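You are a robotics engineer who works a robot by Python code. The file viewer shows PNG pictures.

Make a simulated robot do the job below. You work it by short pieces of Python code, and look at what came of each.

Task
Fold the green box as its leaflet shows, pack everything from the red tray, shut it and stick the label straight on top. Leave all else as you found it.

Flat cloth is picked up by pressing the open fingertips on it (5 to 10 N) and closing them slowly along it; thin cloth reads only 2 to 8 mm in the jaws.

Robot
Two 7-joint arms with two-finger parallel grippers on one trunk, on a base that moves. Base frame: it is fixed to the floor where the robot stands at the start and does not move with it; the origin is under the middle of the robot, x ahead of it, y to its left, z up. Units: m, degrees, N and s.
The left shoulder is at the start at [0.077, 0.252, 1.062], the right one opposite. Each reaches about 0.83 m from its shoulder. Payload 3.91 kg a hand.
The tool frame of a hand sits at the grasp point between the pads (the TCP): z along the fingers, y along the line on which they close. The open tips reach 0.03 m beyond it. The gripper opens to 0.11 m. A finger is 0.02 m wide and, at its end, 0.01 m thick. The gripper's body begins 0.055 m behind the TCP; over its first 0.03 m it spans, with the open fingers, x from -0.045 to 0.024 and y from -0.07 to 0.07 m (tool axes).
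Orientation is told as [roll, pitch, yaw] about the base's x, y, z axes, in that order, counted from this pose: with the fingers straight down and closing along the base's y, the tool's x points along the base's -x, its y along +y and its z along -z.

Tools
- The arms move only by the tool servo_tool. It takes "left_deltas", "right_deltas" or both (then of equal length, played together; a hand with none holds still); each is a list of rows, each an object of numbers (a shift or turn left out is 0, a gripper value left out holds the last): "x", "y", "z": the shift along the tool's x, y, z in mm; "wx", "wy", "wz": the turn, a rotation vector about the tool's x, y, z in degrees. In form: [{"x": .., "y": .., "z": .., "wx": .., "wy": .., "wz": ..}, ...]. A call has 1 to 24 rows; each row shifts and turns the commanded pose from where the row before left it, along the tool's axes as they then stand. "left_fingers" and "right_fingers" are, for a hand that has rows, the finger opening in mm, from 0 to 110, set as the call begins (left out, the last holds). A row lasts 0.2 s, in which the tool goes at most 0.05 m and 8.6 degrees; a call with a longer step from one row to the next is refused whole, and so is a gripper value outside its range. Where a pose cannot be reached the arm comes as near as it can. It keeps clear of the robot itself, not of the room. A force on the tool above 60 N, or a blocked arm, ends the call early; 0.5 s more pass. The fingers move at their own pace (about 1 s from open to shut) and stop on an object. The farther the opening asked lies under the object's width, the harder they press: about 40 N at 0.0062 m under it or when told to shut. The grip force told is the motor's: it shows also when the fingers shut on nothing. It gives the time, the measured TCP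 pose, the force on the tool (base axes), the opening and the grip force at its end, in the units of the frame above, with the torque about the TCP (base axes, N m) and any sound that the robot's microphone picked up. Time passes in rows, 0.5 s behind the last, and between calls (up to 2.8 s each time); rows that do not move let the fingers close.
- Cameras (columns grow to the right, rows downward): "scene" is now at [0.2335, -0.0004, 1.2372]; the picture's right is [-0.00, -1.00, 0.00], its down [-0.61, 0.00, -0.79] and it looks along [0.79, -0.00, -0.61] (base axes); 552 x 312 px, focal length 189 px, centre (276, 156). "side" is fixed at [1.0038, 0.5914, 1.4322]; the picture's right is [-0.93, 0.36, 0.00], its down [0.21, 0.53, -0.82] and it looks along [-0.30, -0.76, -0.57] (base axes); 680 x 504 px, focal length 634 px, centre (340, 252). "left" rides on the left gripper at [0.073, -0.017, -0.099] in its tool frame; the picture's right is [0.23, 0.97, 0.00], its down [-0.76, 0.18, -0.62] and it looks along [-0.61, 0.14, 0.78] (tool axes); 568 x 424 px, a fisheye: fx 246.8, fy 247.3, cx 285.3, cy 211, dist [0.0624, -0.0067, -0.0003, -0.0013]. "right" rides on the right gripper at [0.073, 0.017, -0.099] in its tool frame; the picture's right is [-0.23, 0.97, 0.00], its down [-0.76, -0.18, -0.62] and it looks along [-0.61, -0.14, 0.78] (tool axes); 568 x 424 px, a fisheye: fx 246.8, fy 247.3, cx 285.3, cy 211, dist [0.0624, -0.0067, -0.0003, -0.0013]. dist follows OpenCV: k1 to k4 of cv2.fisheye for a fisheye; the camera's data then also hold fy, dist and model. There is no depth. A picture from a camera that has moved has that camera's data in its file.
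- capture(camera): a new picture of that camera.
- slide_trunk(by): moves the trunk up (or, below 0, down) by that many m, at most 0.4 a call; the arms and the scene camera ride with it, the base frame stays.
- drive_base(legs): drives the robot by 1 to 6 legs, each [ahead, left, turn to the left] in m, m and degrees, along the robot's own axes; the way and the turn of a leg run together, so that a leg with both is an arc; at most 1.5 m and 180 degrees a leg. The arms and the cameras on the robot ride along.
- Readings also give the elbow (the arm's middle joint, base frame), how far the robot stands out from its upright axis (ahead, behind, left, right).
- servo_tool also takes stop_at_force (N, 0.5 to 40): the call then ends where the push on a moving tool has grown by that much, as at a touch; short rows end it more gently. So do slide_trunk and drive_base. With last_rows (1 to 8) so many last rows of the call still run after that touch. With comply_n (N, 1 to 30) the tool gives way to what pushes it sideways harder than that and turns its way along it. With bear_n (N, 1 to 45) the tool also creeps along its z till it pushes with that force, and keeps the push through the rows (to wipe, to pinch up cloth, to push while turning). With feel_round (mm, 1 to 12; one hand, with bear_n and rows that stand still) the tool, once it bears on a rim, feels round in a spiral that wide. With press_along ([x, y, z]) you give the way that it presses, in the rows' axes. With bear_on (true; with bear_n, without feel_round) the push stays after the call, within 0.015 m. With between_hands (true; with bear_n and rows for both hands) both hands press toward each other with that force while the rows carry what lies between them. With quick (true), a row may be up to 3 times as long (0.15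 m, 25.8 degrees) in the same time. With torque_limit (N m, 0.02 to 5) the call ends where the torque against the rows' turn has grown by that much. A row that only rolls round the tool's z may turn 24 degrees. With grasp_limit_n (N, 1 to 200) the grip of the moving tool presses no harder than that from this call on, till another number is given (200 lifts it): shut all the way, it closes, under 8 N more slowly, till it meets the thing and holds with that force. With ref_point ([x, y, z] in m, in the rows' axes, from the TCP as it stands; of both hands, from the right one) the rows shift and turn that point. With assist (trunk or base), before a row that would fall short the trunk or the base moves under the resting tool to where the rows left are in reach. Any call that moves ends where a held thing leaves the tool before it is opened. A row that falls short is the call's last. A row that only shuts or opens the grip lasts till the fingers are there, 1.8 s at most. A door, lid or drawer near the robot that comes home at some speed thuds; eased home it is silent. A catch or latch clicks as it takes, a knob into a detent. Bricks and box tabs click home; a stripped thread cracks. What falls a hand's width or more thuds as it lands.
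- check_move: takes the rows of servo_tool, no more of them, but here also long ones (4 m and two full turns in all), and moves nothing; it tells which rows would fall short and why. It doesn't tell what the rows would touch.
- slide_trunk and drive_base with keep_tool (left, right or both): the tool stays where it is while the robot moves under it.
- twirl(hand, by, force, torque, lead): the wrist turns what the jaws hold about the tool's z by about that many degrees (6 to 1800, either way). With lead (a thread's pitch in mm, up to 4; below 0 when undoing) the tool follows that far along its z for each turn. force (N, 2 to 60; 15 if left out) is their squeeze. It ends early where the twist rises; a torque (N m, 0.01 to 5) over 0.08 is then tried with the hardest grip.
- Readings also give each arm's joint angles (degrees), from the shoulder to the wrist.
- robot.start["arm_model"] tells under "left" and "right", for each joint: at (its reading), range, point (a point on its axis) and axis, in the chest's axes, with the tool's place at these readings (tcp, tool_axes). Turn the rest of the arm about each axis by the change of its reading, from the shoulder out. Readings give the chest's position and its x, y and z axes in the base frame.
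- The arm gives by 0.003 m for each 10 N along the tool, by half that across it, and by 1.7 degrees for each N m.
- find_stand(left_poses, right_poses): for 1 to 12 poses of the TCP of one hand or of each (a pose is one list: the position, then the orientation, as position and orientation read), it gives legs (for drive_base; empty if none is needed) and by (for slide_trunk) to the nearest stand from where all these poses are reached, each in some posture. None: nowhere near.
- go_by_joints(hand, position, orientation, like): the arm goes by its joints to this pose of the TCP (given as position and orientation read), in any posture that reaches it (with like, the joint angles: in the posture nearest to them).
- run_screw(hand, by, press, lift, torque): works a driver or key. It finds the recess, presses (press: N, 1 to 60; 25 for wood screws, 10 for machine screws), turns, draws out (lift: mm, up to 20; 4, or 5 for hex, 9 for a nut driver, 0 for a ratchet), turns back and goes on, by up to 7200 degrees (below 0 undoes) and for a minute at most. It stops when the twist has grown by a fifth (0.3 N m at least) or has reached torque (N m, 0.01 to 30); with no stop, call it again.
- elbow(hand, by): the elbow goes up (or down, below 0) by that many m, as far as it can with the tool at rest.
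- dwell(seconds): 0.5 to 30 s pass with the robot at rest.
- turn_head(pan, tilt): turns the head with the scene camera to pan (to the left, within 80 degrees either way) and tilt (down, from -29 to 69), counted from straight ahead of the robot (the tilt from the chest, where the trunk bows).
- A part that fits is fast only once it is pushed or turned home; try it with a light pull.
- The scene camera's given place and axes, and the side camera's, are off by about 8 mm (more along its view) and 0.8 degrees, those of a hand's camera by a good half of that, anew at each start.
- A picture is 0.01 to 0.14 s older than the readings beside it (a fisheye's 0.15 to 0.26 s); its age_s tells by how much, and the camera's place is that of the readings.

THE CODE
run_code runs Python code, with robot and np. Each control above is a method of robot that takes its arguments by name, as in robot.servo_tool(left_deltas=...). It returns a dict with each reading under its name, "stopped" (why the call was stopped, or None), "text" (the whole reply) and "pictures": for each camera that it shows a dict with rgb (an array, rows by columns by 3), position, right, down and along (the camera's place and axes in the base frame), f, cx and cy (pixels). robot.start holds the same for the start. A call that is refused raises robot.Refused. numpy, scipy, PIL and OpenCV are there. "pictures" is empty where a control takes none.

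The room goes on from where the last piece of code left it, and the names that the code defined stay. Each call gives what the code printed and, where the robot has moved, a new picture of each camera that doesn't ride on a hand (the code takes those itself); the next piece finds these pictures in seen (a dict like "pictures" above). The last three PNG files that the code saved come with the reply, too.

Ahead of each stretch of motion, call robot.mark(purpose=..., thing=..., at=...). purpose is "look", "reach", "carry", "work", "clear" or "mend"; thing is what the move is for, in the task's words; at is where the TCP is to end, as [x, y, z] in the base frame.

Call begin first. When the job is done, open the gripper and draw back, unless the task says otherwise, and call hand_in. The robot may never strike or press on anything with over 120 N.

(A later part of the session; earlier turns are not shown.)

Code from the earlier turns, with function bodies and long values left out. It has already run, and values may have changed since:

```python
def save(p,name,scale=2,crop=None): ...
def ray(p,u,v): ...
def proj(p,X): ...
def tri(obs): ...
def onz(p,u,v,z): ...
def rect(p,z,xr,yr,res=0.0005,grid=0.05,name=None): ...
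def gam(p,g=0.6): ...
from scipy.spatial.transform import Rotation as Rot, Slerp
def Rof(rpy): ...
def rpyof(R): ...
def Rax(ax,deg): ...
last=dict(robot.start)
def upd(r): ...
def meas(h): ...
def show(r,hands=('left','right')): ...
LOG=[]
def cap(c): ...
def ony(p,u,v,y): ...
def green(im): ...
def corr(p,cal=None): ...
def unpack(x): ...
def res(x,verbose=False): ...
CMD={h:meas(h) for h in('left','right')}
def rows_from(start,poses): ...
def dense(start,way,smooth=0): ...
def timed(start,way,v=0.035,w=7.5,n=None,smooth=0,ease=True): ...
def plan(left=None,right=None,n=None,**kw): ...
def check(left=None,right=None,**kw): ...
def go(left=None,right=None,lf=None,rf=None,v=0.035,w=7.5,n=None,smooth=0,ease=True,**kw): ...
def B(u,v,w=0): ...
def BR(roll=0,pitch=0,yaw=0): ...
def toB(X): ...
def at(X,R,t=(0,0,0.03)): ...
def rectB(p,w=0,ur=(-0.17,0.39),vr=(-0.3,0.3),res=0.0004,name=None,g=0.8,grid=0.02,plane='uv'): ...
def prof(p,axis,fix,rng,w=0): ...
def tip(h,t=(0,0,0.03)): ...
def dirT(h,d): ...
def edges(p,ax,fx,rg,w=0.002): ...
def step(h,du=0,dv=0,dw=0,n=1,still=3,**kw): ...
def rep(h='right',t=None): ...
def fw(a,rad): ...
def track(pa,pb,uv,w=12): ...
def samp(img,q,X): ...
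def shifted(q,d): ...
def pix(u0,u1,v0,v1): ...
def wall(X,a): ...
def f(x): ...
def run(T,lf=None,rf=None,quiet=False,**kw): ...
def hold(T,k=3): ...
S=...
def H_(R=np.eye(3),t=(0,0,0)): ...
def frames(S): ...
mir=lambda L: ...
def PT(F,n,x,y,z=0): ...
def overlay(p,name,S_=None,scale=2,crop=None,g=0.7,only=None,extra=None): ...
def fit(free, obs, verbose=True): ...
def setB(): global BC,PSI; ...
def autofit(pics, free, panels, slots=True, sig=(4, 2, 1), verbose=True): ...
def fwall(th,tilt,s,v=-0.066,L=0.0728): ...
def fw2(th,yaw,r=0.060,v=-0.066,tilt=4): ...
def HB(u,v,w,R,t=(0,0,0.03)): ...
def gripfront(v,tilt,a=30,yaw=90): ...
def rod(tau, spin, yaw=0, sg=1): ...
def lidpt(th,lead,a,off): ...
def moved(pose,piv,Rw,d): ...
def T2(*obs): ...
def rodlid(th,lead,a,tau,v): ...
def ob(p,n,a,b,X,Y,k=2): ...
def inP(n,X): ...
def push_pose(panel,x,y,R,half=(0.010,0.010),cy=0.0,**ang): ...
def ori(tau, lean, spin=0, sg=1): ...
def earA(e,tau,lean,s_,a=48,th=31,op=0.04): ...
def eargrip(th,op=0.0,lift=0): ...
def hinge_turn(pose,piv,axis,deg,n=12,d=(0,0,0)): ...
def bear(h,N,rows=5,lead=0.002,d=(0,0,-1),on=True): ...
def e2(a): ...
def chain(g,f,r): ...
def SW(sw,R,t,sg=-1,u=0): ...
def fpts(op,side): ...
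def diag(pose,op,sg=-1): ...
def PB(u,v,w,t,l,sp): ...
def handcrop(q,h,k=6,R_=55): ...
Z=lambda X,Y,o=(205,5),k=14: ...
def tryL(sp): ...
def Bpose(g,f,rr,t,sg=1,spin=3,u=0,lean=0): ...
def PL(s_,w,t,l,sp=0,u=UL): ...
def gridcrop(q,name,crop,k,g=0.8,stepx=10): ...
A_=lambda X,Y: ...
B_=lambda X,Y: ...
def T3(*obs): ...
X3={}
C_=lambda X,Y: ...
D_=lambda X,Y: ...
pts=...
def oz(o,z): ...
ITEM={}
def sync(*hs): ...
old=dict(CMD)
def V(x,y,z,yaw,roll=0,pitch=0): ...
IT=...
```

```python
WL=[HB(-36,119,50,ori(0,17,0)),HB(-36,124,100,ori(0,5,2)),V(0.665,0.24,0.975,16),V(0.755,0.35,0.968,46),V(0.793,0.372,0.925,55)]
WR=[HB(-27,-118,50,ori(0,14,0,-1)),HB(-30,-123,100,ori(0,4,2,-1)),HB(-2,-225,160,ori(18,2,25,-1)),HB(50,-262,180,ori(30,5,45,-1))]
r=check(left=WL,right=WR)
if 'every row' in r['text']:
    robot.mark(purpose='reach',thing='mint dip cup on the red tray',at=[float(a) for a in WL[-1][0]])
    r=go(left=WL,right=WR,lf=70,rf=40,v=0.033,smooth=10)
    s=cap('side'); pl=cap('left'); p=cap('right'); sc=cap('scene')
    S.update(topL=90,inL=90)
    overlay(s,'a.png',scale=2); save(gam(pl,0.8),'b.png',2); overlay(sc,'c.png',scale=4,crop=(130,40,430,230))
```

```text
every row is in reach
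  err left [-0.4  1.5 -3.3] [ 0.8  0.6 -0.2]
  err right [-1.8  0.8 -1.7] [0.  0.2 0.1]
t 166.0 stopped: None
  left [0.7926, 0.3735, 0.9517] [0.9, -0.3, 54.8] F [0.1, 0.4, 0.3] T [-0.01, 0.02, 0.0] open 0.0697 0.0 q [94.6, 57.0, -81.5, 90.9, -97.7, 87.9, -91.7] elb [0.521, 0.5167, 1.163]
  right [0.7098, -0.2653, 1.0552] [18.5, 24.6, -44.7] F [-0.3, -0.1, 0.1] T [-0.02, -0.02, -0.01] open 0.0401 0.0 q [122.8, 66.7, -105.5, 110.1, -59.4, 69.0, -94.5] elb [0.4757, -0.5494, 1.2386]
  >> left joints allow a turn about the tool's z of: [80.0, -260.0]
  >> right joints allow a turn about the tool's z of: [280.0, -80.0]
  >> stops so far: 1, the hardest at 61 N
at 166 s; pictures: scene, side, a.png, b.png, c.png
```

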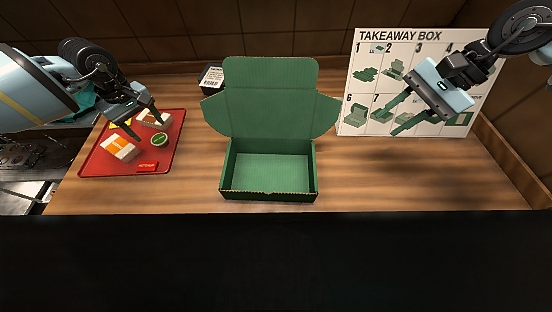

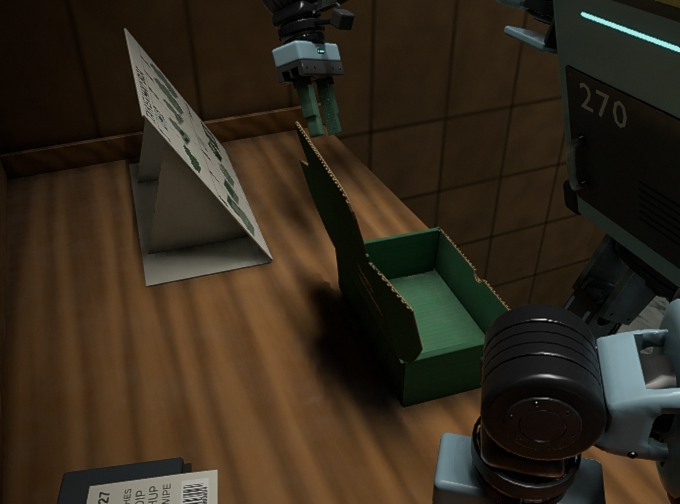

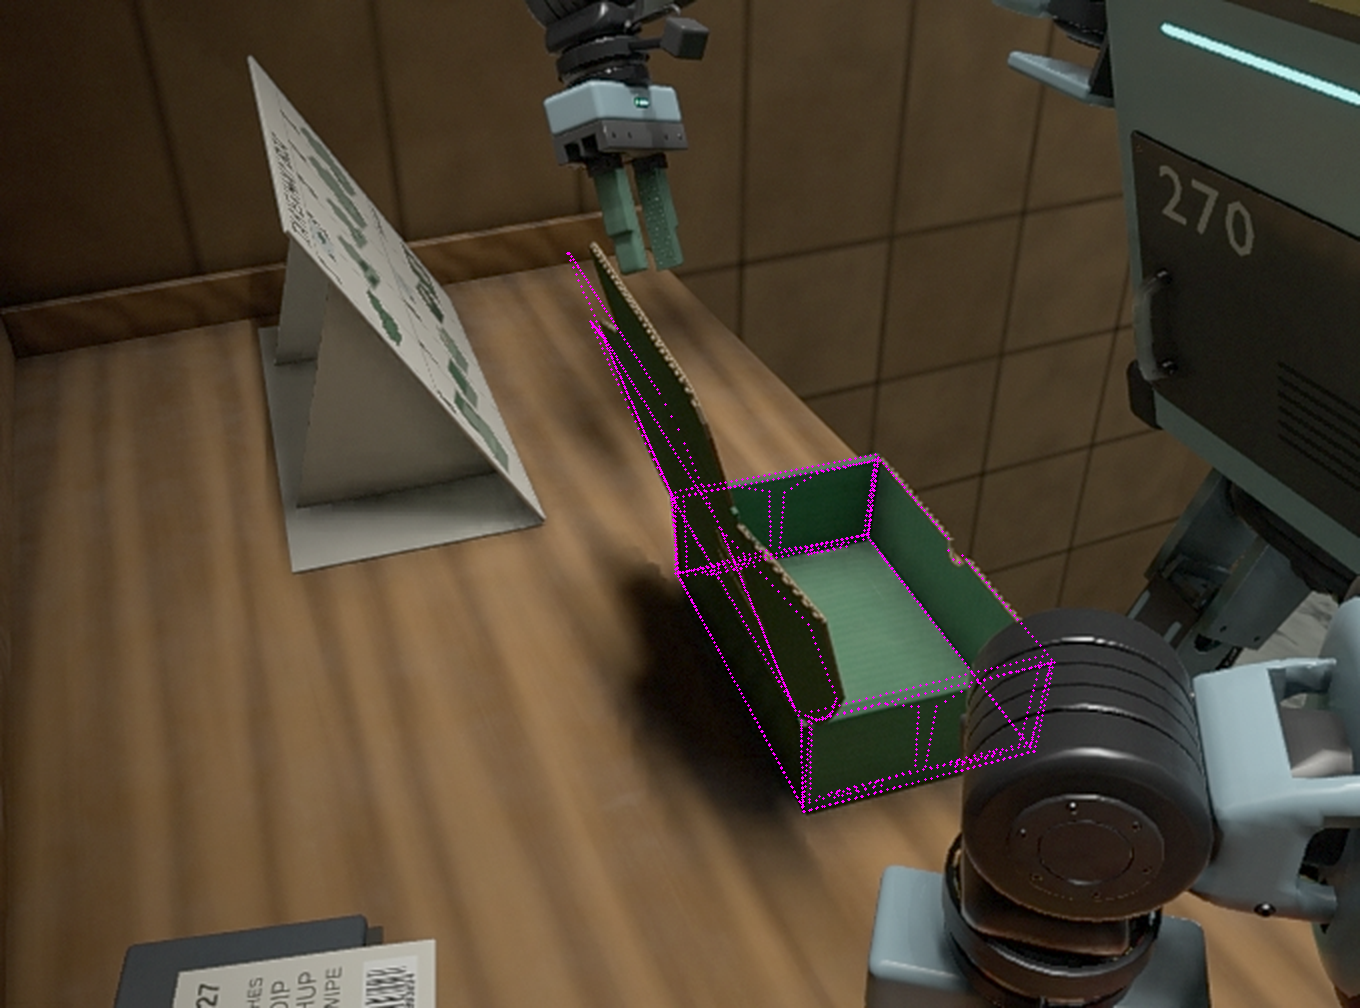

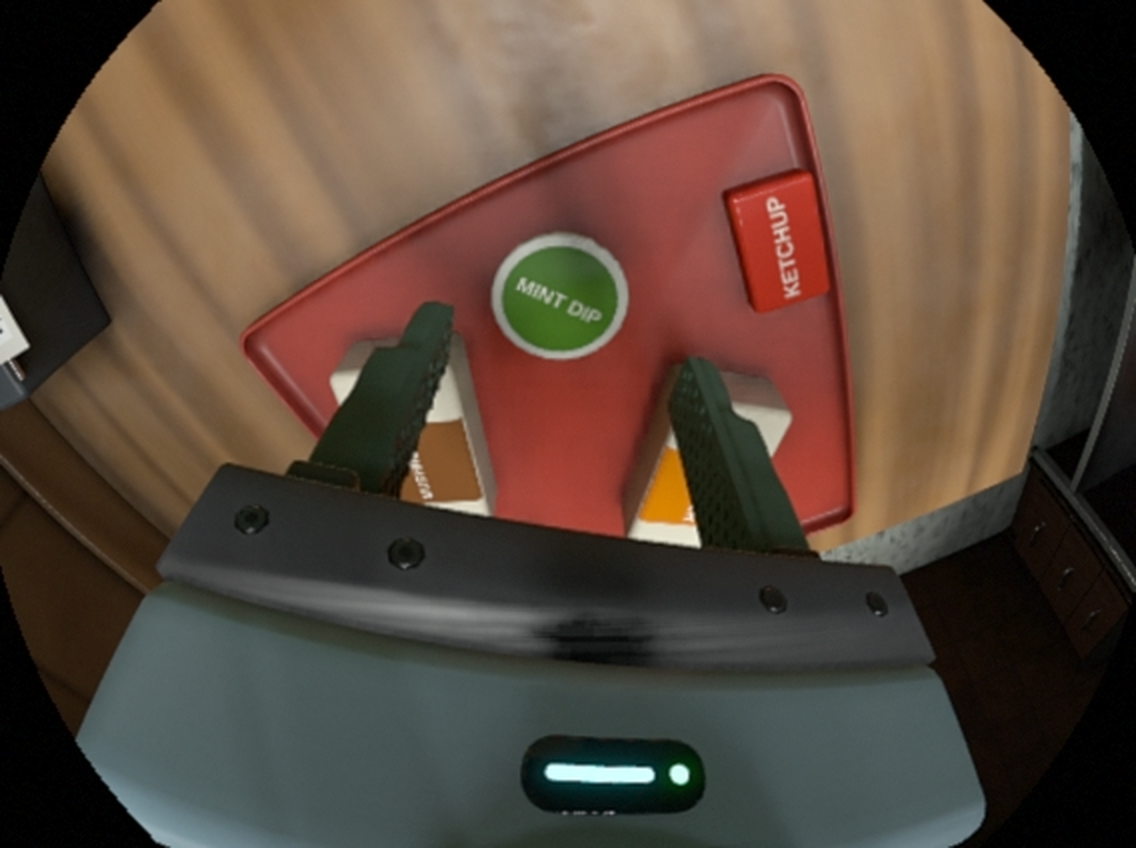

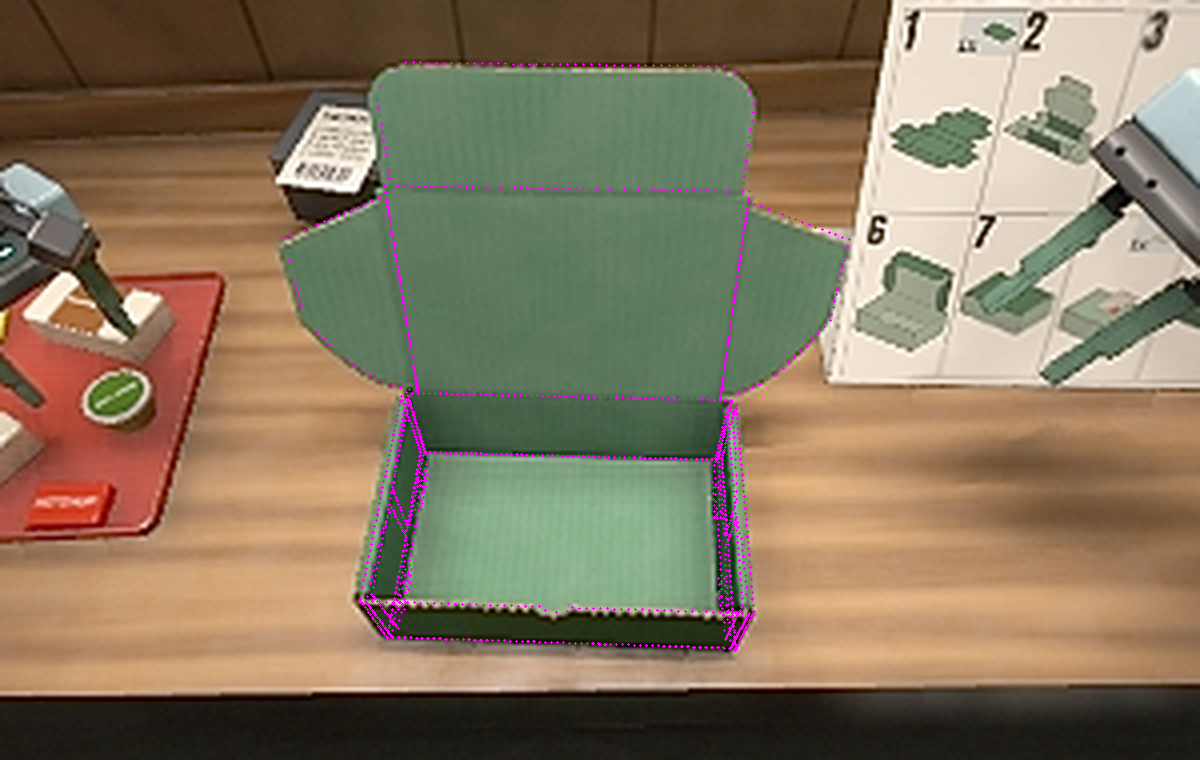

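```python
sync()
E_=lambda X,Y:(pl,X/2,Y/2); pcup=pl
for k,o in {'c':[E_(559.5,296),A_(320,457),D_(895,437),C_(477,585)],'k4':[E_(727,196),B_(320,432),A_(360,162)],'k1':[E_(811,171),B_(402,196),A_(398,36)],'k2':[E_(831,290),B_(612,202),A_(586,116)],'k3':[E_(759,314),B_(528,420),A_(540,238)],'m1':[E_(453,345),A_(277,645),D_(915,308)],'m2':[E_(330,378),A_(153,800),D_(1010,190)],'p1':[E_(793,418),A_(722,296),B_(765,428)]}.items():
    X,e=T3(*o); print(k,X.round(4),e,'on z',oz(o[0],{'c':0.879,'k':0.867,'m':0.887,'p':0.887}[k[0]]).round(4))
rim=np.array([oz(E_(*a),0.879) for a in[(491,297),(628,297),(560,233),(560,359)]]); print(rim.round(4),rim.mean(0).round(4))
print('tray right rim',[oz(E_(*a),0.864).round(4) for a in[(400,237),(560,155),(700,97)]],'front rim',[oz(E_(*a),0.864).round(4) for a in[(815,150),(840,280),(853,450)]])
```

```text
c [0.7936 0.3718 0.8776] [0.0005, 0.0014, 0.0015, 0.0022] on z [0.7936 0.3708 0.879 ]
k4 [0.7203 0.3597 0.8668] [0.0016, 0.0006, 0.0021] on z [0.722  0.3598 0.867 ]
k1 [0.686  0.3594 0.8656] [0.001, 0.0008, 0.0015] on z [0.6872 0.3598 0.867 ]
k2 [0.6856 0.412  0.8678] [0.0007, 0.0004, 0.001] on z [0.686  0.4125 0.867 ]
k3 [0.7199 0.4113 0.8689] [0.0007, 0.0007, 0.0011] on z [0.72  0.413 0.867]
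m1 [0.8392 0.3741 0.887 ] [0.0039, 0.0025, 0.0019] on z [0.837  0.3701 0.887 ]
m2 [0.8918 0.3602 0.8877] [0.0014, 0.001, 0.0004] on z [0.8929 0.3619 0.887 ]
p1 [0.7157 0.4571 0.8867] [0.0018, 0.0019, 0.0002] on z [0.7175 0.4574 0.887 ]
[[0.8173 0.3611 0.879 ]
 [0.77   0.3807 0.879 ]
 [0.7842 0.3485 0.879 ]
 [0.8039 0.3961 0.879 ]] [0.7938 0.3716 0.879 ]
tray right rim [array([0.8433, 0.3283, 0.864 ]), array([0.7747, 0.3252, 0.864 ]), array([0.7209, 0.3224, 0.864 ])] front rim [array([0.6826, 0.3531, 0.864 ]), array([0.6799, 0.4109, 0.864 ]), array([0.6773, 0.5176, 0.864 ])]
at 166 s; pictures: none, as the robot has not moved
```

```python
q=V(0.7937,0.3717,0.8605,55)
robot.mark(purpose='reach',thing='mint dip cup',at=[float(a) for a in q[0]])
r=run(hold(plan(left=[q],v=0.022),1))
if np.linalg.norm(last['left_contact_force'])<4:
    r=upd(robot.servo_tool(left_deltas=[{}],left_fingers=0,grasp_limit_n=9)); show(r,('left',))
pl=cap('left'); save(gam(pl,0.8),'b.png',2)
```

```text
err left [-1.1 -0.7  1.6] [ 0.2  0.2 -0.3]
t 167.1 stopped: None
  left [0.7926, 0.371, 0.8921] [0.3, 0.0, 54.7] F [0.6, -0.2, -0.4] T [0.01, -0.01, 0.01] open 0.0697 0.0 q [88.7, 55.2, -83.0, 87.5, -100.9, 80.6, -92.6] elb [0.522, 0.5061, 1.1373]
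  >> left joints allow a turn about the tool's z of: [80.0, -270.0]
  >> stops so far: 1, the hardest at 61 N
t 168.7 stopped: None
  left [0.7925, 0.371, 0.8922] [0.3, -0.1, 54.7] F [0.8, 0.3, -0.5] T [-0.04, 0.0, 0.03] open 0.0511 9.0 q [88.7, 55.2, -83.0, 87.6, -100.9, 80.6, -92.6] elb [0.522, 0.5061, 1.1373]
  >> left joints allow a turn about the tool's z of: [80.0, -270.0]
  >> stops so far: 1, the hardest at 61 N
at 169 s; pictures: scene, side, b.png
```

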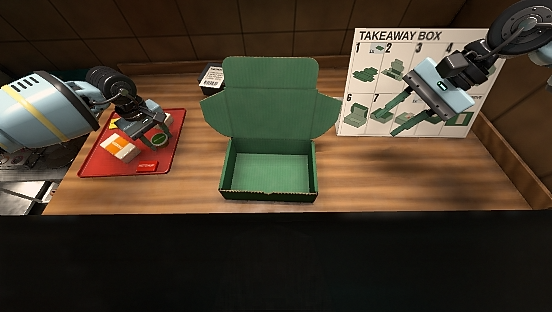

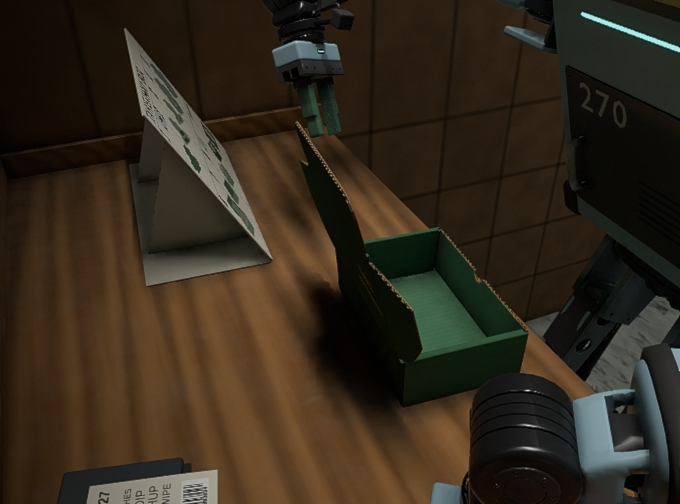

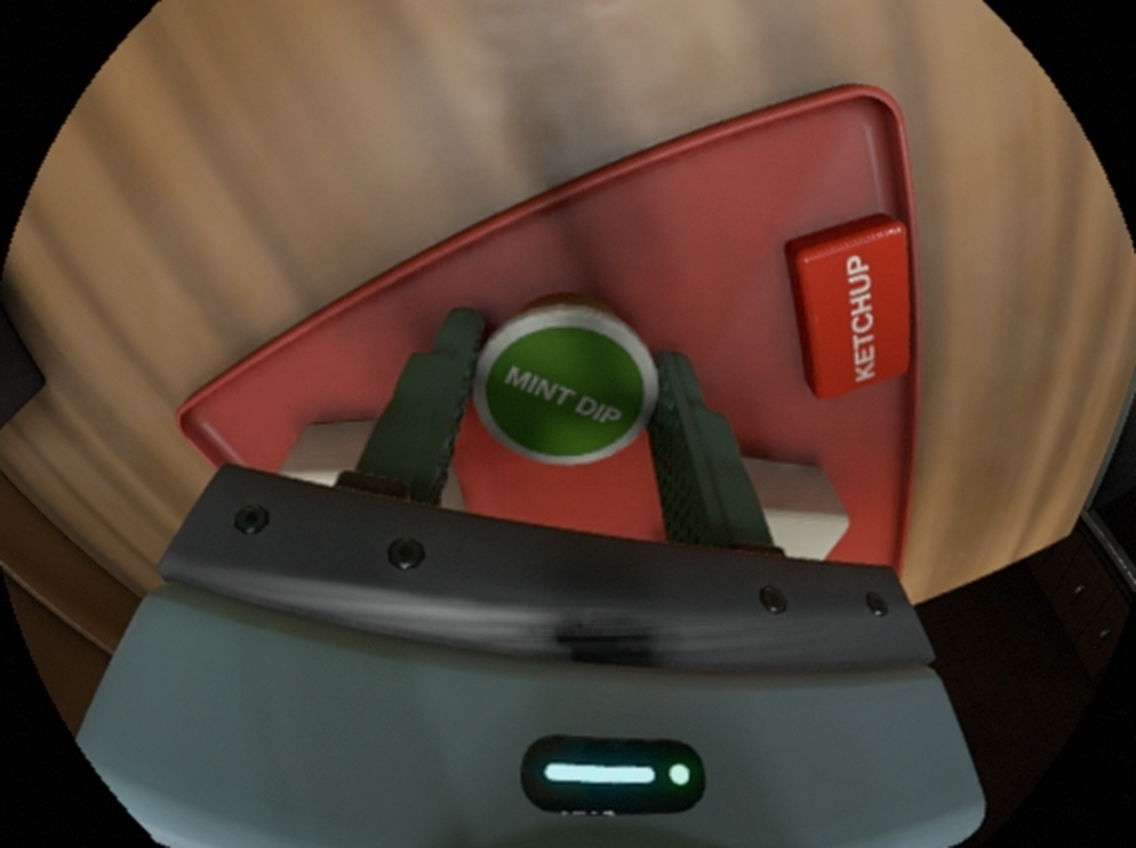

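```python
R0b=ori(0,0,0)
W=[V(0.792,0.371,0.905,54),V(0.745,0.335,0.955,42),V(0.678,0.22,0.963,16),HB(10,100,112,R0b),HB(32,14,104,R0b),HB(36,0,65,R0b),HB(36,0,15,R0b)]
r=check(left=W)
def settle(h,d=0.012,N=3):
    p0,Rq=CMD[h]; k=int(round(d/0.003))
    return run({h:[(p0+np.array([0,0,-d*(i+1)/k]),Rq) for i in range(k)]},stop_at_force=N)
if 'every row' in r['text']:
    robot.mark(purpose='carry',thing='mint dip cup into the green box',at=[float(a) for a in HB(36,0,9,R0b)[0]])
    r=go(left=W,v=0.038,smooth=12)
    if not r['stopped']: r=settle('left')
    print(tip('left'))
    pl=cap('left'); overlay(pl,'b.png',scale=2)
```

```text
every row is in reach
  err left [ 1.3 -1.2  0.3] [0.2 0.2 0.4]
t 172.3 stopped: None
  left [0.7085, 0.0101, 0.8963] [0.2, 0.2, -2.1] F [0.6, -0.9, -0.9] T [0.04, 0.0, -0.01] open 0.0508 8.8 q [91.0, 14.8, -90.4, 95.8, -106.8, 87.1, -100.5] elb [0.6332, 0.3074, 1.113]
  >> left joints allow a turn about the tool's z of: [70.0, -290.0]
  >> stops so far: 1, the hardest at 61 N
  err left [ 0.2 -1.5  5. ] [ 0.1  0.2 -0.1]
t 173.6 stopped: stopped in row 4 (left hand): the force on the tool changed by as much as was asked; the commanded pose now lies on the row's line, as far along as the tool got
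  left [0.7074, 0.0098, 0.889] [0.1, 0.2, -2.6] F [0.2, -0.3, 0.4] T [-0.01, 0.02, -0.01] open 0.0508 8.8 q [90.6, 14.8, -90.9, 95.5, -107.3, 86.5, -101.2] elb [0.6329, 0.31, 1.1092]
  >> left joints allow a turn about the tool's z of: [70.0, -290.0]
  >> stops so far: 1, the hardest at 61 N
  >> stopped in row 4 (left hand): the force on the tool changed by as much as was asked; the commanded pose now lies on the row's line, as far along as the tool got
[36.1 -1.5  8. ]
at 174 s; pictures: scene, side, b.png
```

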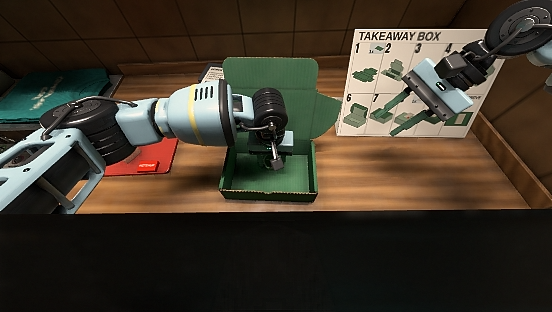

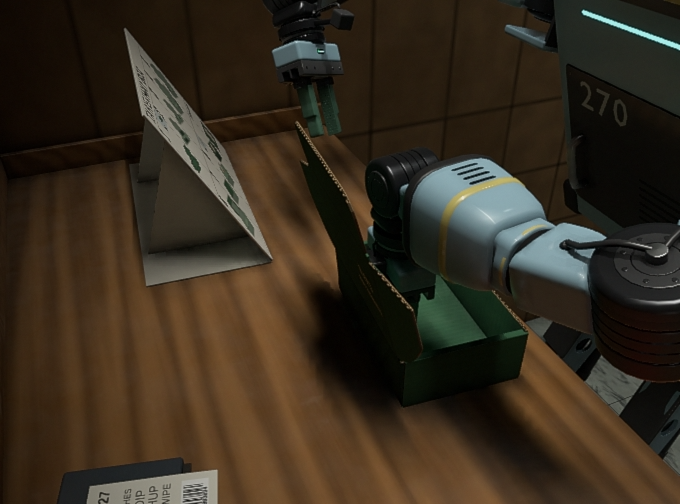

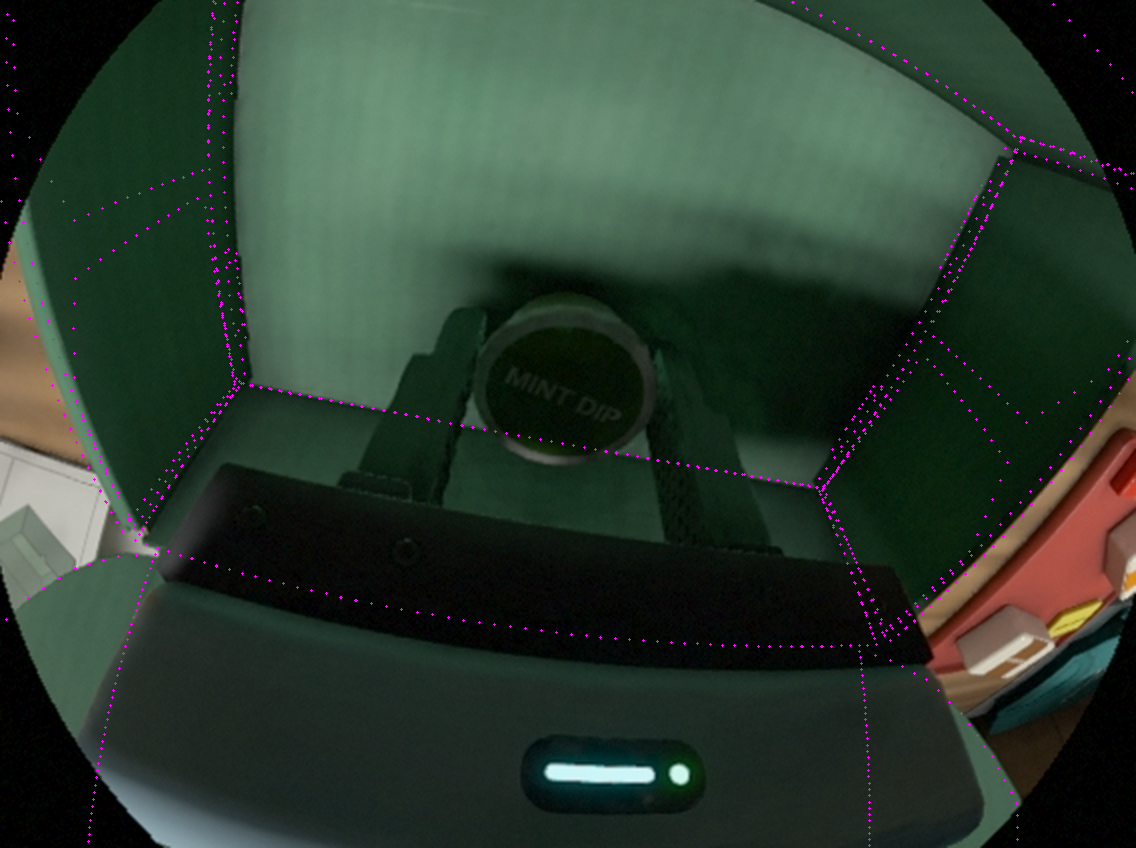

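```python
def leave_and_reach(W,lf,v=0.038,smooth=12,hold_=1):
    T=plan(left=W,v=v,smooth=smooth); T['left']=[CMD['left']]+T['left']+[T['left'][-1]]*hold_
    return run(T,lf=lf)
kx,ky=0.7035,0.3862
W=[HB(35,-1,55,R0b),HB(26,10,98,R0b),HB(5,110,104,R0b),V(0.69,0.30,0.945,0),V(kx,ky,0.915,1),V(kx,ky,0.8578,1)]
r=check(left=W)
if 'every row' in r['text']:
    robot.mark(purpose='reach',thing='ketchup on the red tray',at=[float(a) for a in W[-1][0]])
    r=leave_and_reach(W,68)
    pl=cap('left'); save(gam(pl,0.8),'b.png',2)
```

```text
every row is in reach
  err left [-1.2  0.5  0. ] [-0.2 -0.3 -0. ]
t 177.5 stopped: None
  left [0.7023, 0.3867, 0.8878] [-0.2, -0.3, 1.0] F [-0.2, -0.2, -0.6] T [0.01, -0.01, 0.02] open 0.0677 0.0 q [85.2, 69.7, -85.3, 108.0, -102.9, 76.3, -139.5] elb [0.4525, 0.5533, 1.1546]
  >> left joints allow a turn about the tool's z of: [30.0, -310.0]
  >> stops so far: 1, the hardest at 61 N
at 178 s; pictures: scene, side, b.png
```

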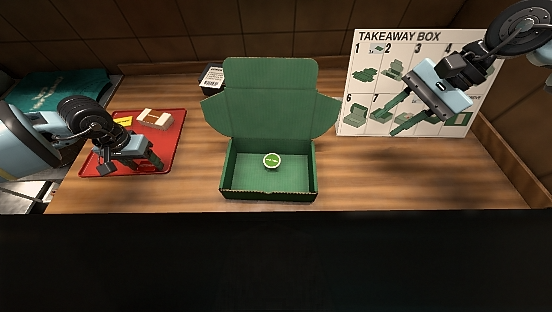

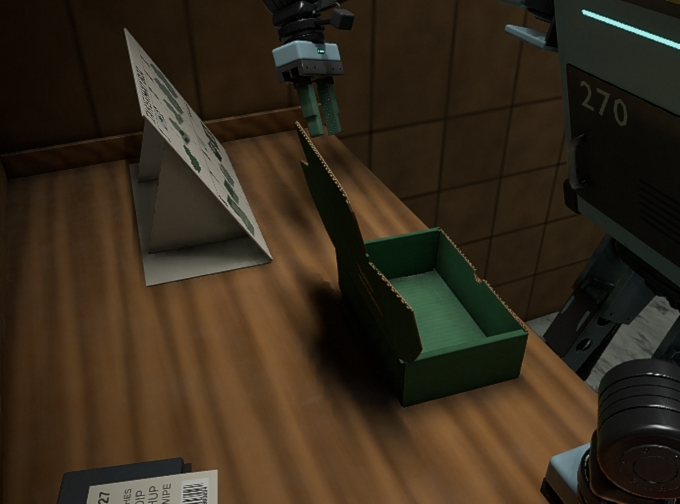

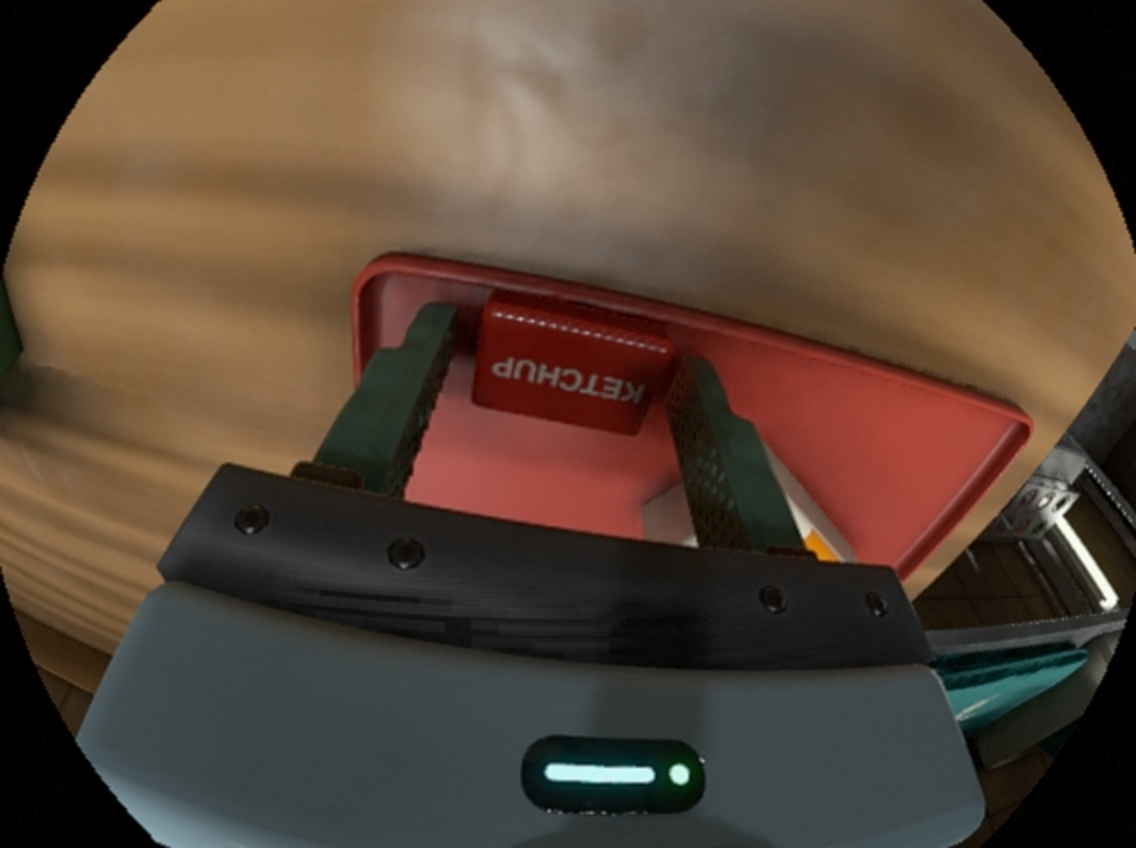

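```python
def grip(h='left',N=9):
    r=upd(robot.servo_tool(**{h+'_deltas':[{}],h+'_fingers':0},grasp_limit_n=N)); show(r,(h,)); return r
r=grip()
if 0.046<last['left_opening']<0.056:
    W=[V(kx,ky,0.895,1),V(0.69,0.33,0.94,0),HB(-8,150,104,R0b),HB(-20,18,100,R0b),HB(-22,0,60,R0b),HB(-22,0,9,R0b)]
    r=check(left=W)
    if 'every row' in r['text']:
        robot.mark(purpose='carry',thing='ketchup into the green box',at=[float(a) for a in HB(-22,0,4,R0b)[0]])
        r=go(left=W,v=0.038,smooth=12)
        if not r['stopped']: r=settle('left',0.009)
        print(tip('left'))
pl=cap('left'); save(gam(pl,0.6),'b.png',2)
```

```text
t 178.9 stopped: None
  left [0.7025, 0.3866, 0.8878] [-0.2, -0.3, 1.0] F [0.3, 0.4, -0.9] T [-0.03, -0.05, -0.05] open 0.0547 6.2 q [85.2, 69.7, -85.3, 108.0, -102.9, 76.3, -139.5] elb [0.4525, 0.5533, 1.1546]
  >> left joints allow a turn about the tool's z of: [30.0, -310.0]
  >> stops so far: 1, the hardest at 61 N
every row is in reach
  err left [ 1.2  2.2 -0.4] [-0.5  0.  -0.1]
t 182.3 stopped: None
  left [0.6505, 0.016, 0.8896] [-0.5, 0.0, -2.6] F [-0.4, 0.5, -0.6] T [0.03, 0.01, 0.01] open 0.0546 6.3 q [88.7, 17.5, -91.9, 107.9, -110.0, 88.0, -91.5] elb [0.6289, 0.3216, 1.1006]
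  >> left joints allow a turn about the tool's z of: [80.0, -280.0]
  >> stops so far: 1, the hardest at 61 N
  err left [0.4 1.7 5.9] [-0.5  0.  -0.1]
t 183.5 stopped: stopped in row 3 (left hand): the force on the tool changed by as much as was asked; the commanded pose now lies on the row's line, as far along as the tool got
  left [0.6497, 0.0155, 0.8869] [-0.5, 0.0, -2.6] F [-0.4, 0.4, -0.4] T [-0.02, -0.02, -0.04] open 0.0546 6.3 q [88.4, 17.5, -92.2, 107.7, -110.4, 87.7, -91.6] elb [0.6276, 0.3222, 1.0957]
  >> left joints allow a turn about the tool's z of: [80.0, -280.0]
  >> stops so far: 1, the hardest at 61 N
  >> stopped in row 3 (left hand): the force on the tool changed by as much as was asked; the commanded pose now lies on the row's line, as far along as the tool got
[-21.7   1.4   5.9]
at 184 s; pictures: scene, side, b.png
```

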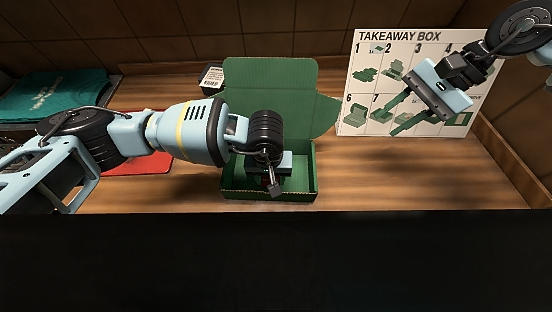

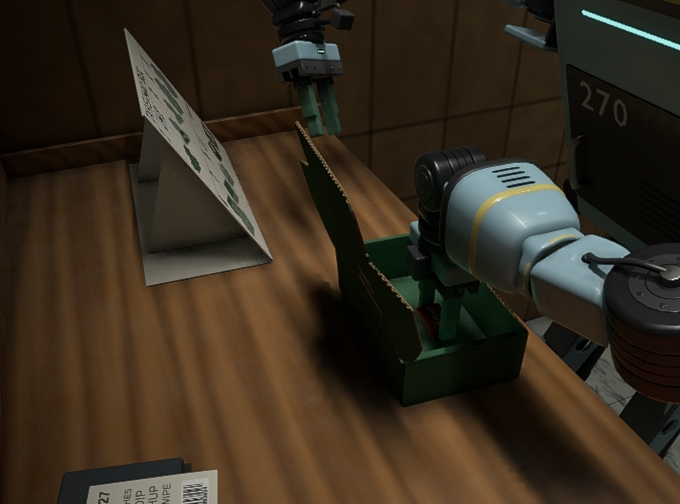

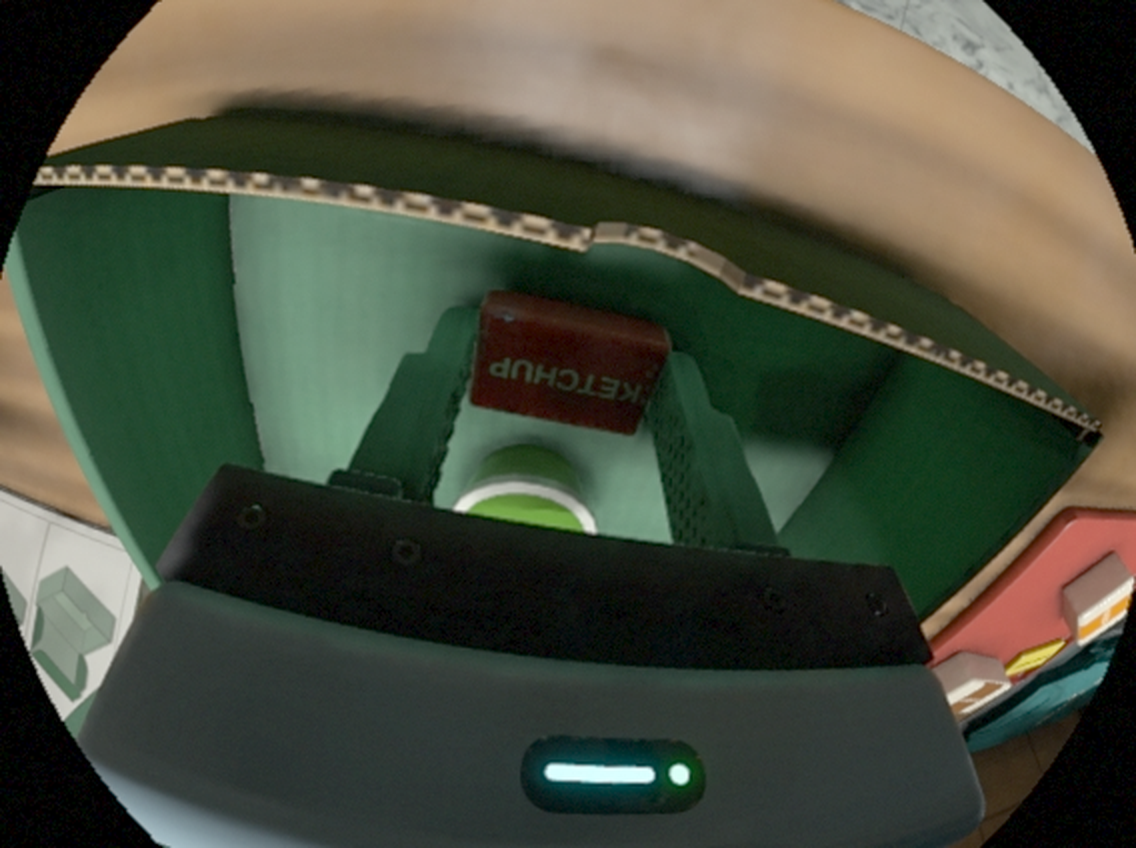

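```python
px,py=0.765,0.4855
W=[HB(-22,1,55,R0b),HB(-18,14,98,R0b),HB(-10,120,104,ori(0,0,4)),V(0.715,0.35,0.955,34),V(px,py,0.935,59),V(px,py,0.9,59),V(px,py,0.868,59)]
r=check(left=W)
if 'every row' in r['text']:
    robot.mark(purpose='reach',thing='paneer sandwich on the red tray',at=[float(a) for a in W[-1][0]])
    r=leave_and_reach(W,72)
    pl=cap('left'); save(gam(pl,0.8),'b.png',2)
```

```text
every row is in reach
  err left [-2.5 -0.4  3.6] [0.4 0.1 0.5]
t 188.0 stopped: None
  left [0.7625, 0.4851, 0.9016] [0.3, -0.3, 59.5] F [-0.2, 0.0, 0.9] T [0.03, 0.0, -0.03] open 0.0725 0.0 q [85.5, 67.2, -79.3, 85.1, -98.2, 79.2, -102.6] elb [0.4651, 0.5487, 1.1547]
  >> left joints allow a turn about the tool's z of: [70.0, -270.0]
  >> stops so far: 1, the hardest at 61 N
at 188 s; pictures: scene, side, b.png
```

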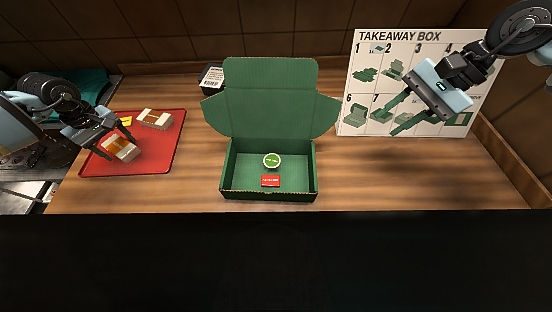

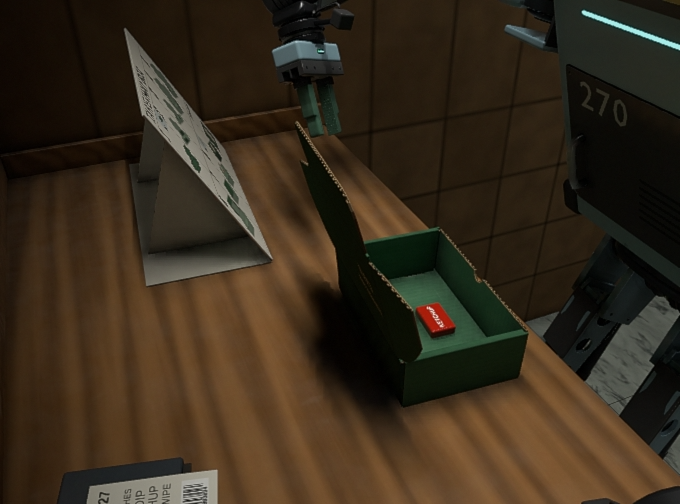

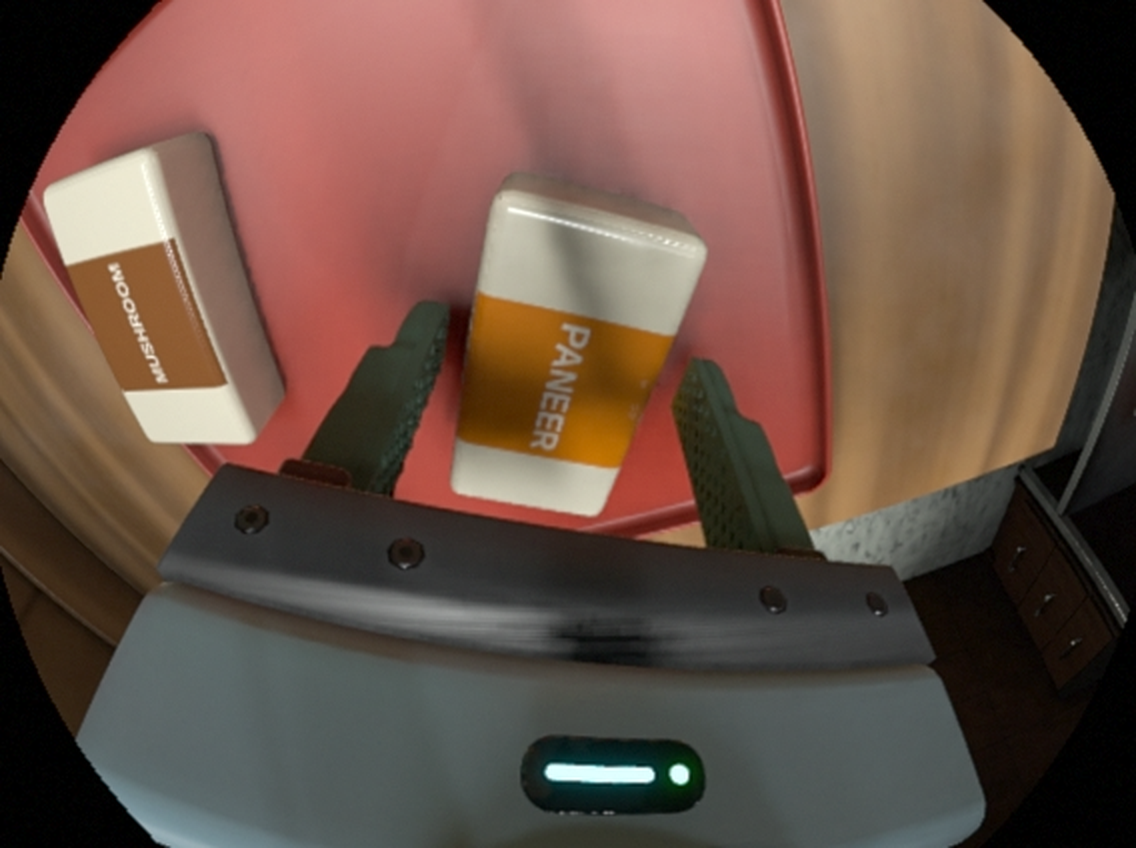

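```python
import inspect
p=cap('left'); save(p,'a.png',1.5)
sc=cap('scene'); save(sc,'b.png',2)
sd=cap('side'); save(sd,'c.png',1.5)
print(meas('left'),meas('right'))
```

```text
(array([0.7625, 0.4851, 0.9016]), array([[-0.5075, -0.8616, -0.0019],
       [-0.8616,  0.5075,  0.0072],
       [-0.0052,  0.0052, -1.    ]])) (array([ 0.7099, -0.2654,  1.0551]), array([[-0.6463,  0.7609, -0.0574],
       [ 0.6396,  0.5812,  0.5032],
       [ 0.4163,  0.2885, -0.8623]]))
at 188 s; pictures: a.png, b.png, c.png
```

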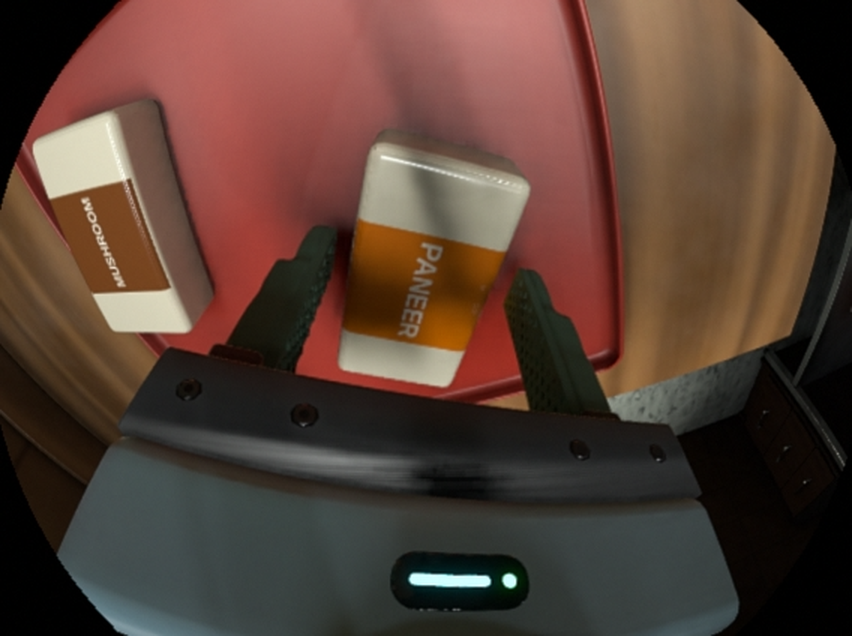

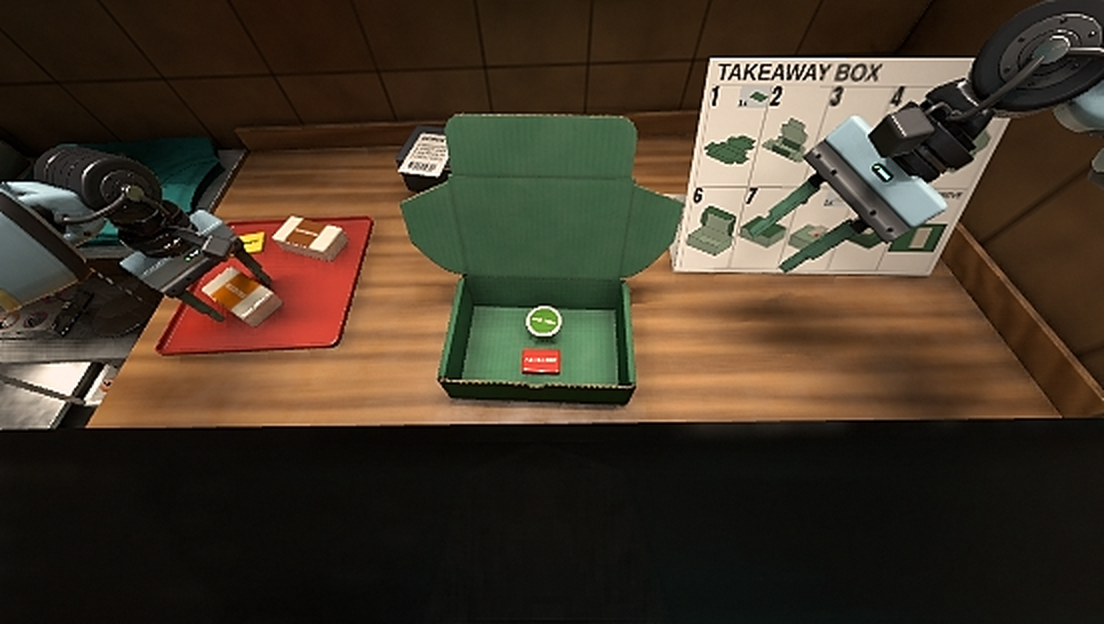

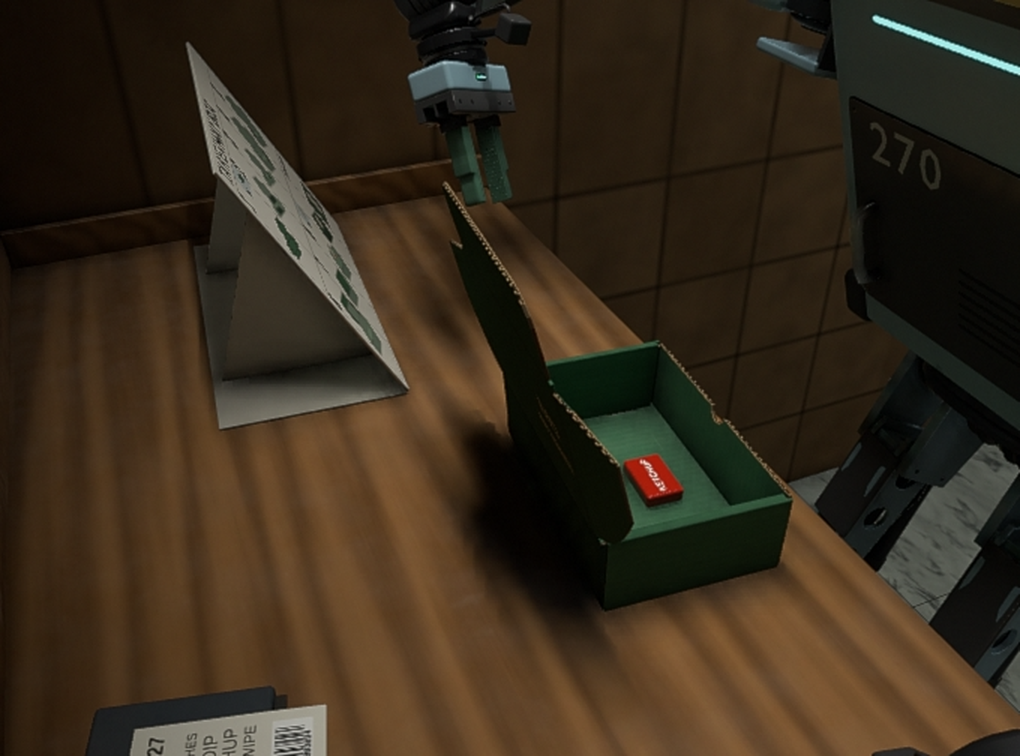

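```python
sync('left')
robot.mark(purpose='reach',thing='paneer sandwich',at=[0.7625,0.4851,0.9016])
r=grip('left',12)
W=[V(0.7625,0.4851,0.915,59.5),V(0.74,0.42,0.965,48),V(0.675,0.23,0.985,15),HB(5,80,128,R0b),HB(7,63,100,R0b),HB(7,63,26,R0b)]
check(left=W)
print(len(plan(left=W,v=0.038,smooth=12)['left']))
p=cap('left'); save(p,'a.png',1.5)
```

```text
t 189.6 stopped: None
  left [0.7615, 0.4848, 0.9021] [0.2, -0.4, 59.1] F [-0.2, 0.5, 0.5] T [-0.01, -0.02, 0.01] open 0.0554 10.9 q [85.6, 67.2, -79.3, 85.3, -98.2, 79.3, -102.8] elb [0.4659, 0.5509, 1.1527]
  >> left joints allow a turn about the tool's z of: [70.0, -270.0]
  >> stops so far: 1, the hardest at 61 N
every row is in reach
16
at 190 s; pictures: scene, side, a.png
```

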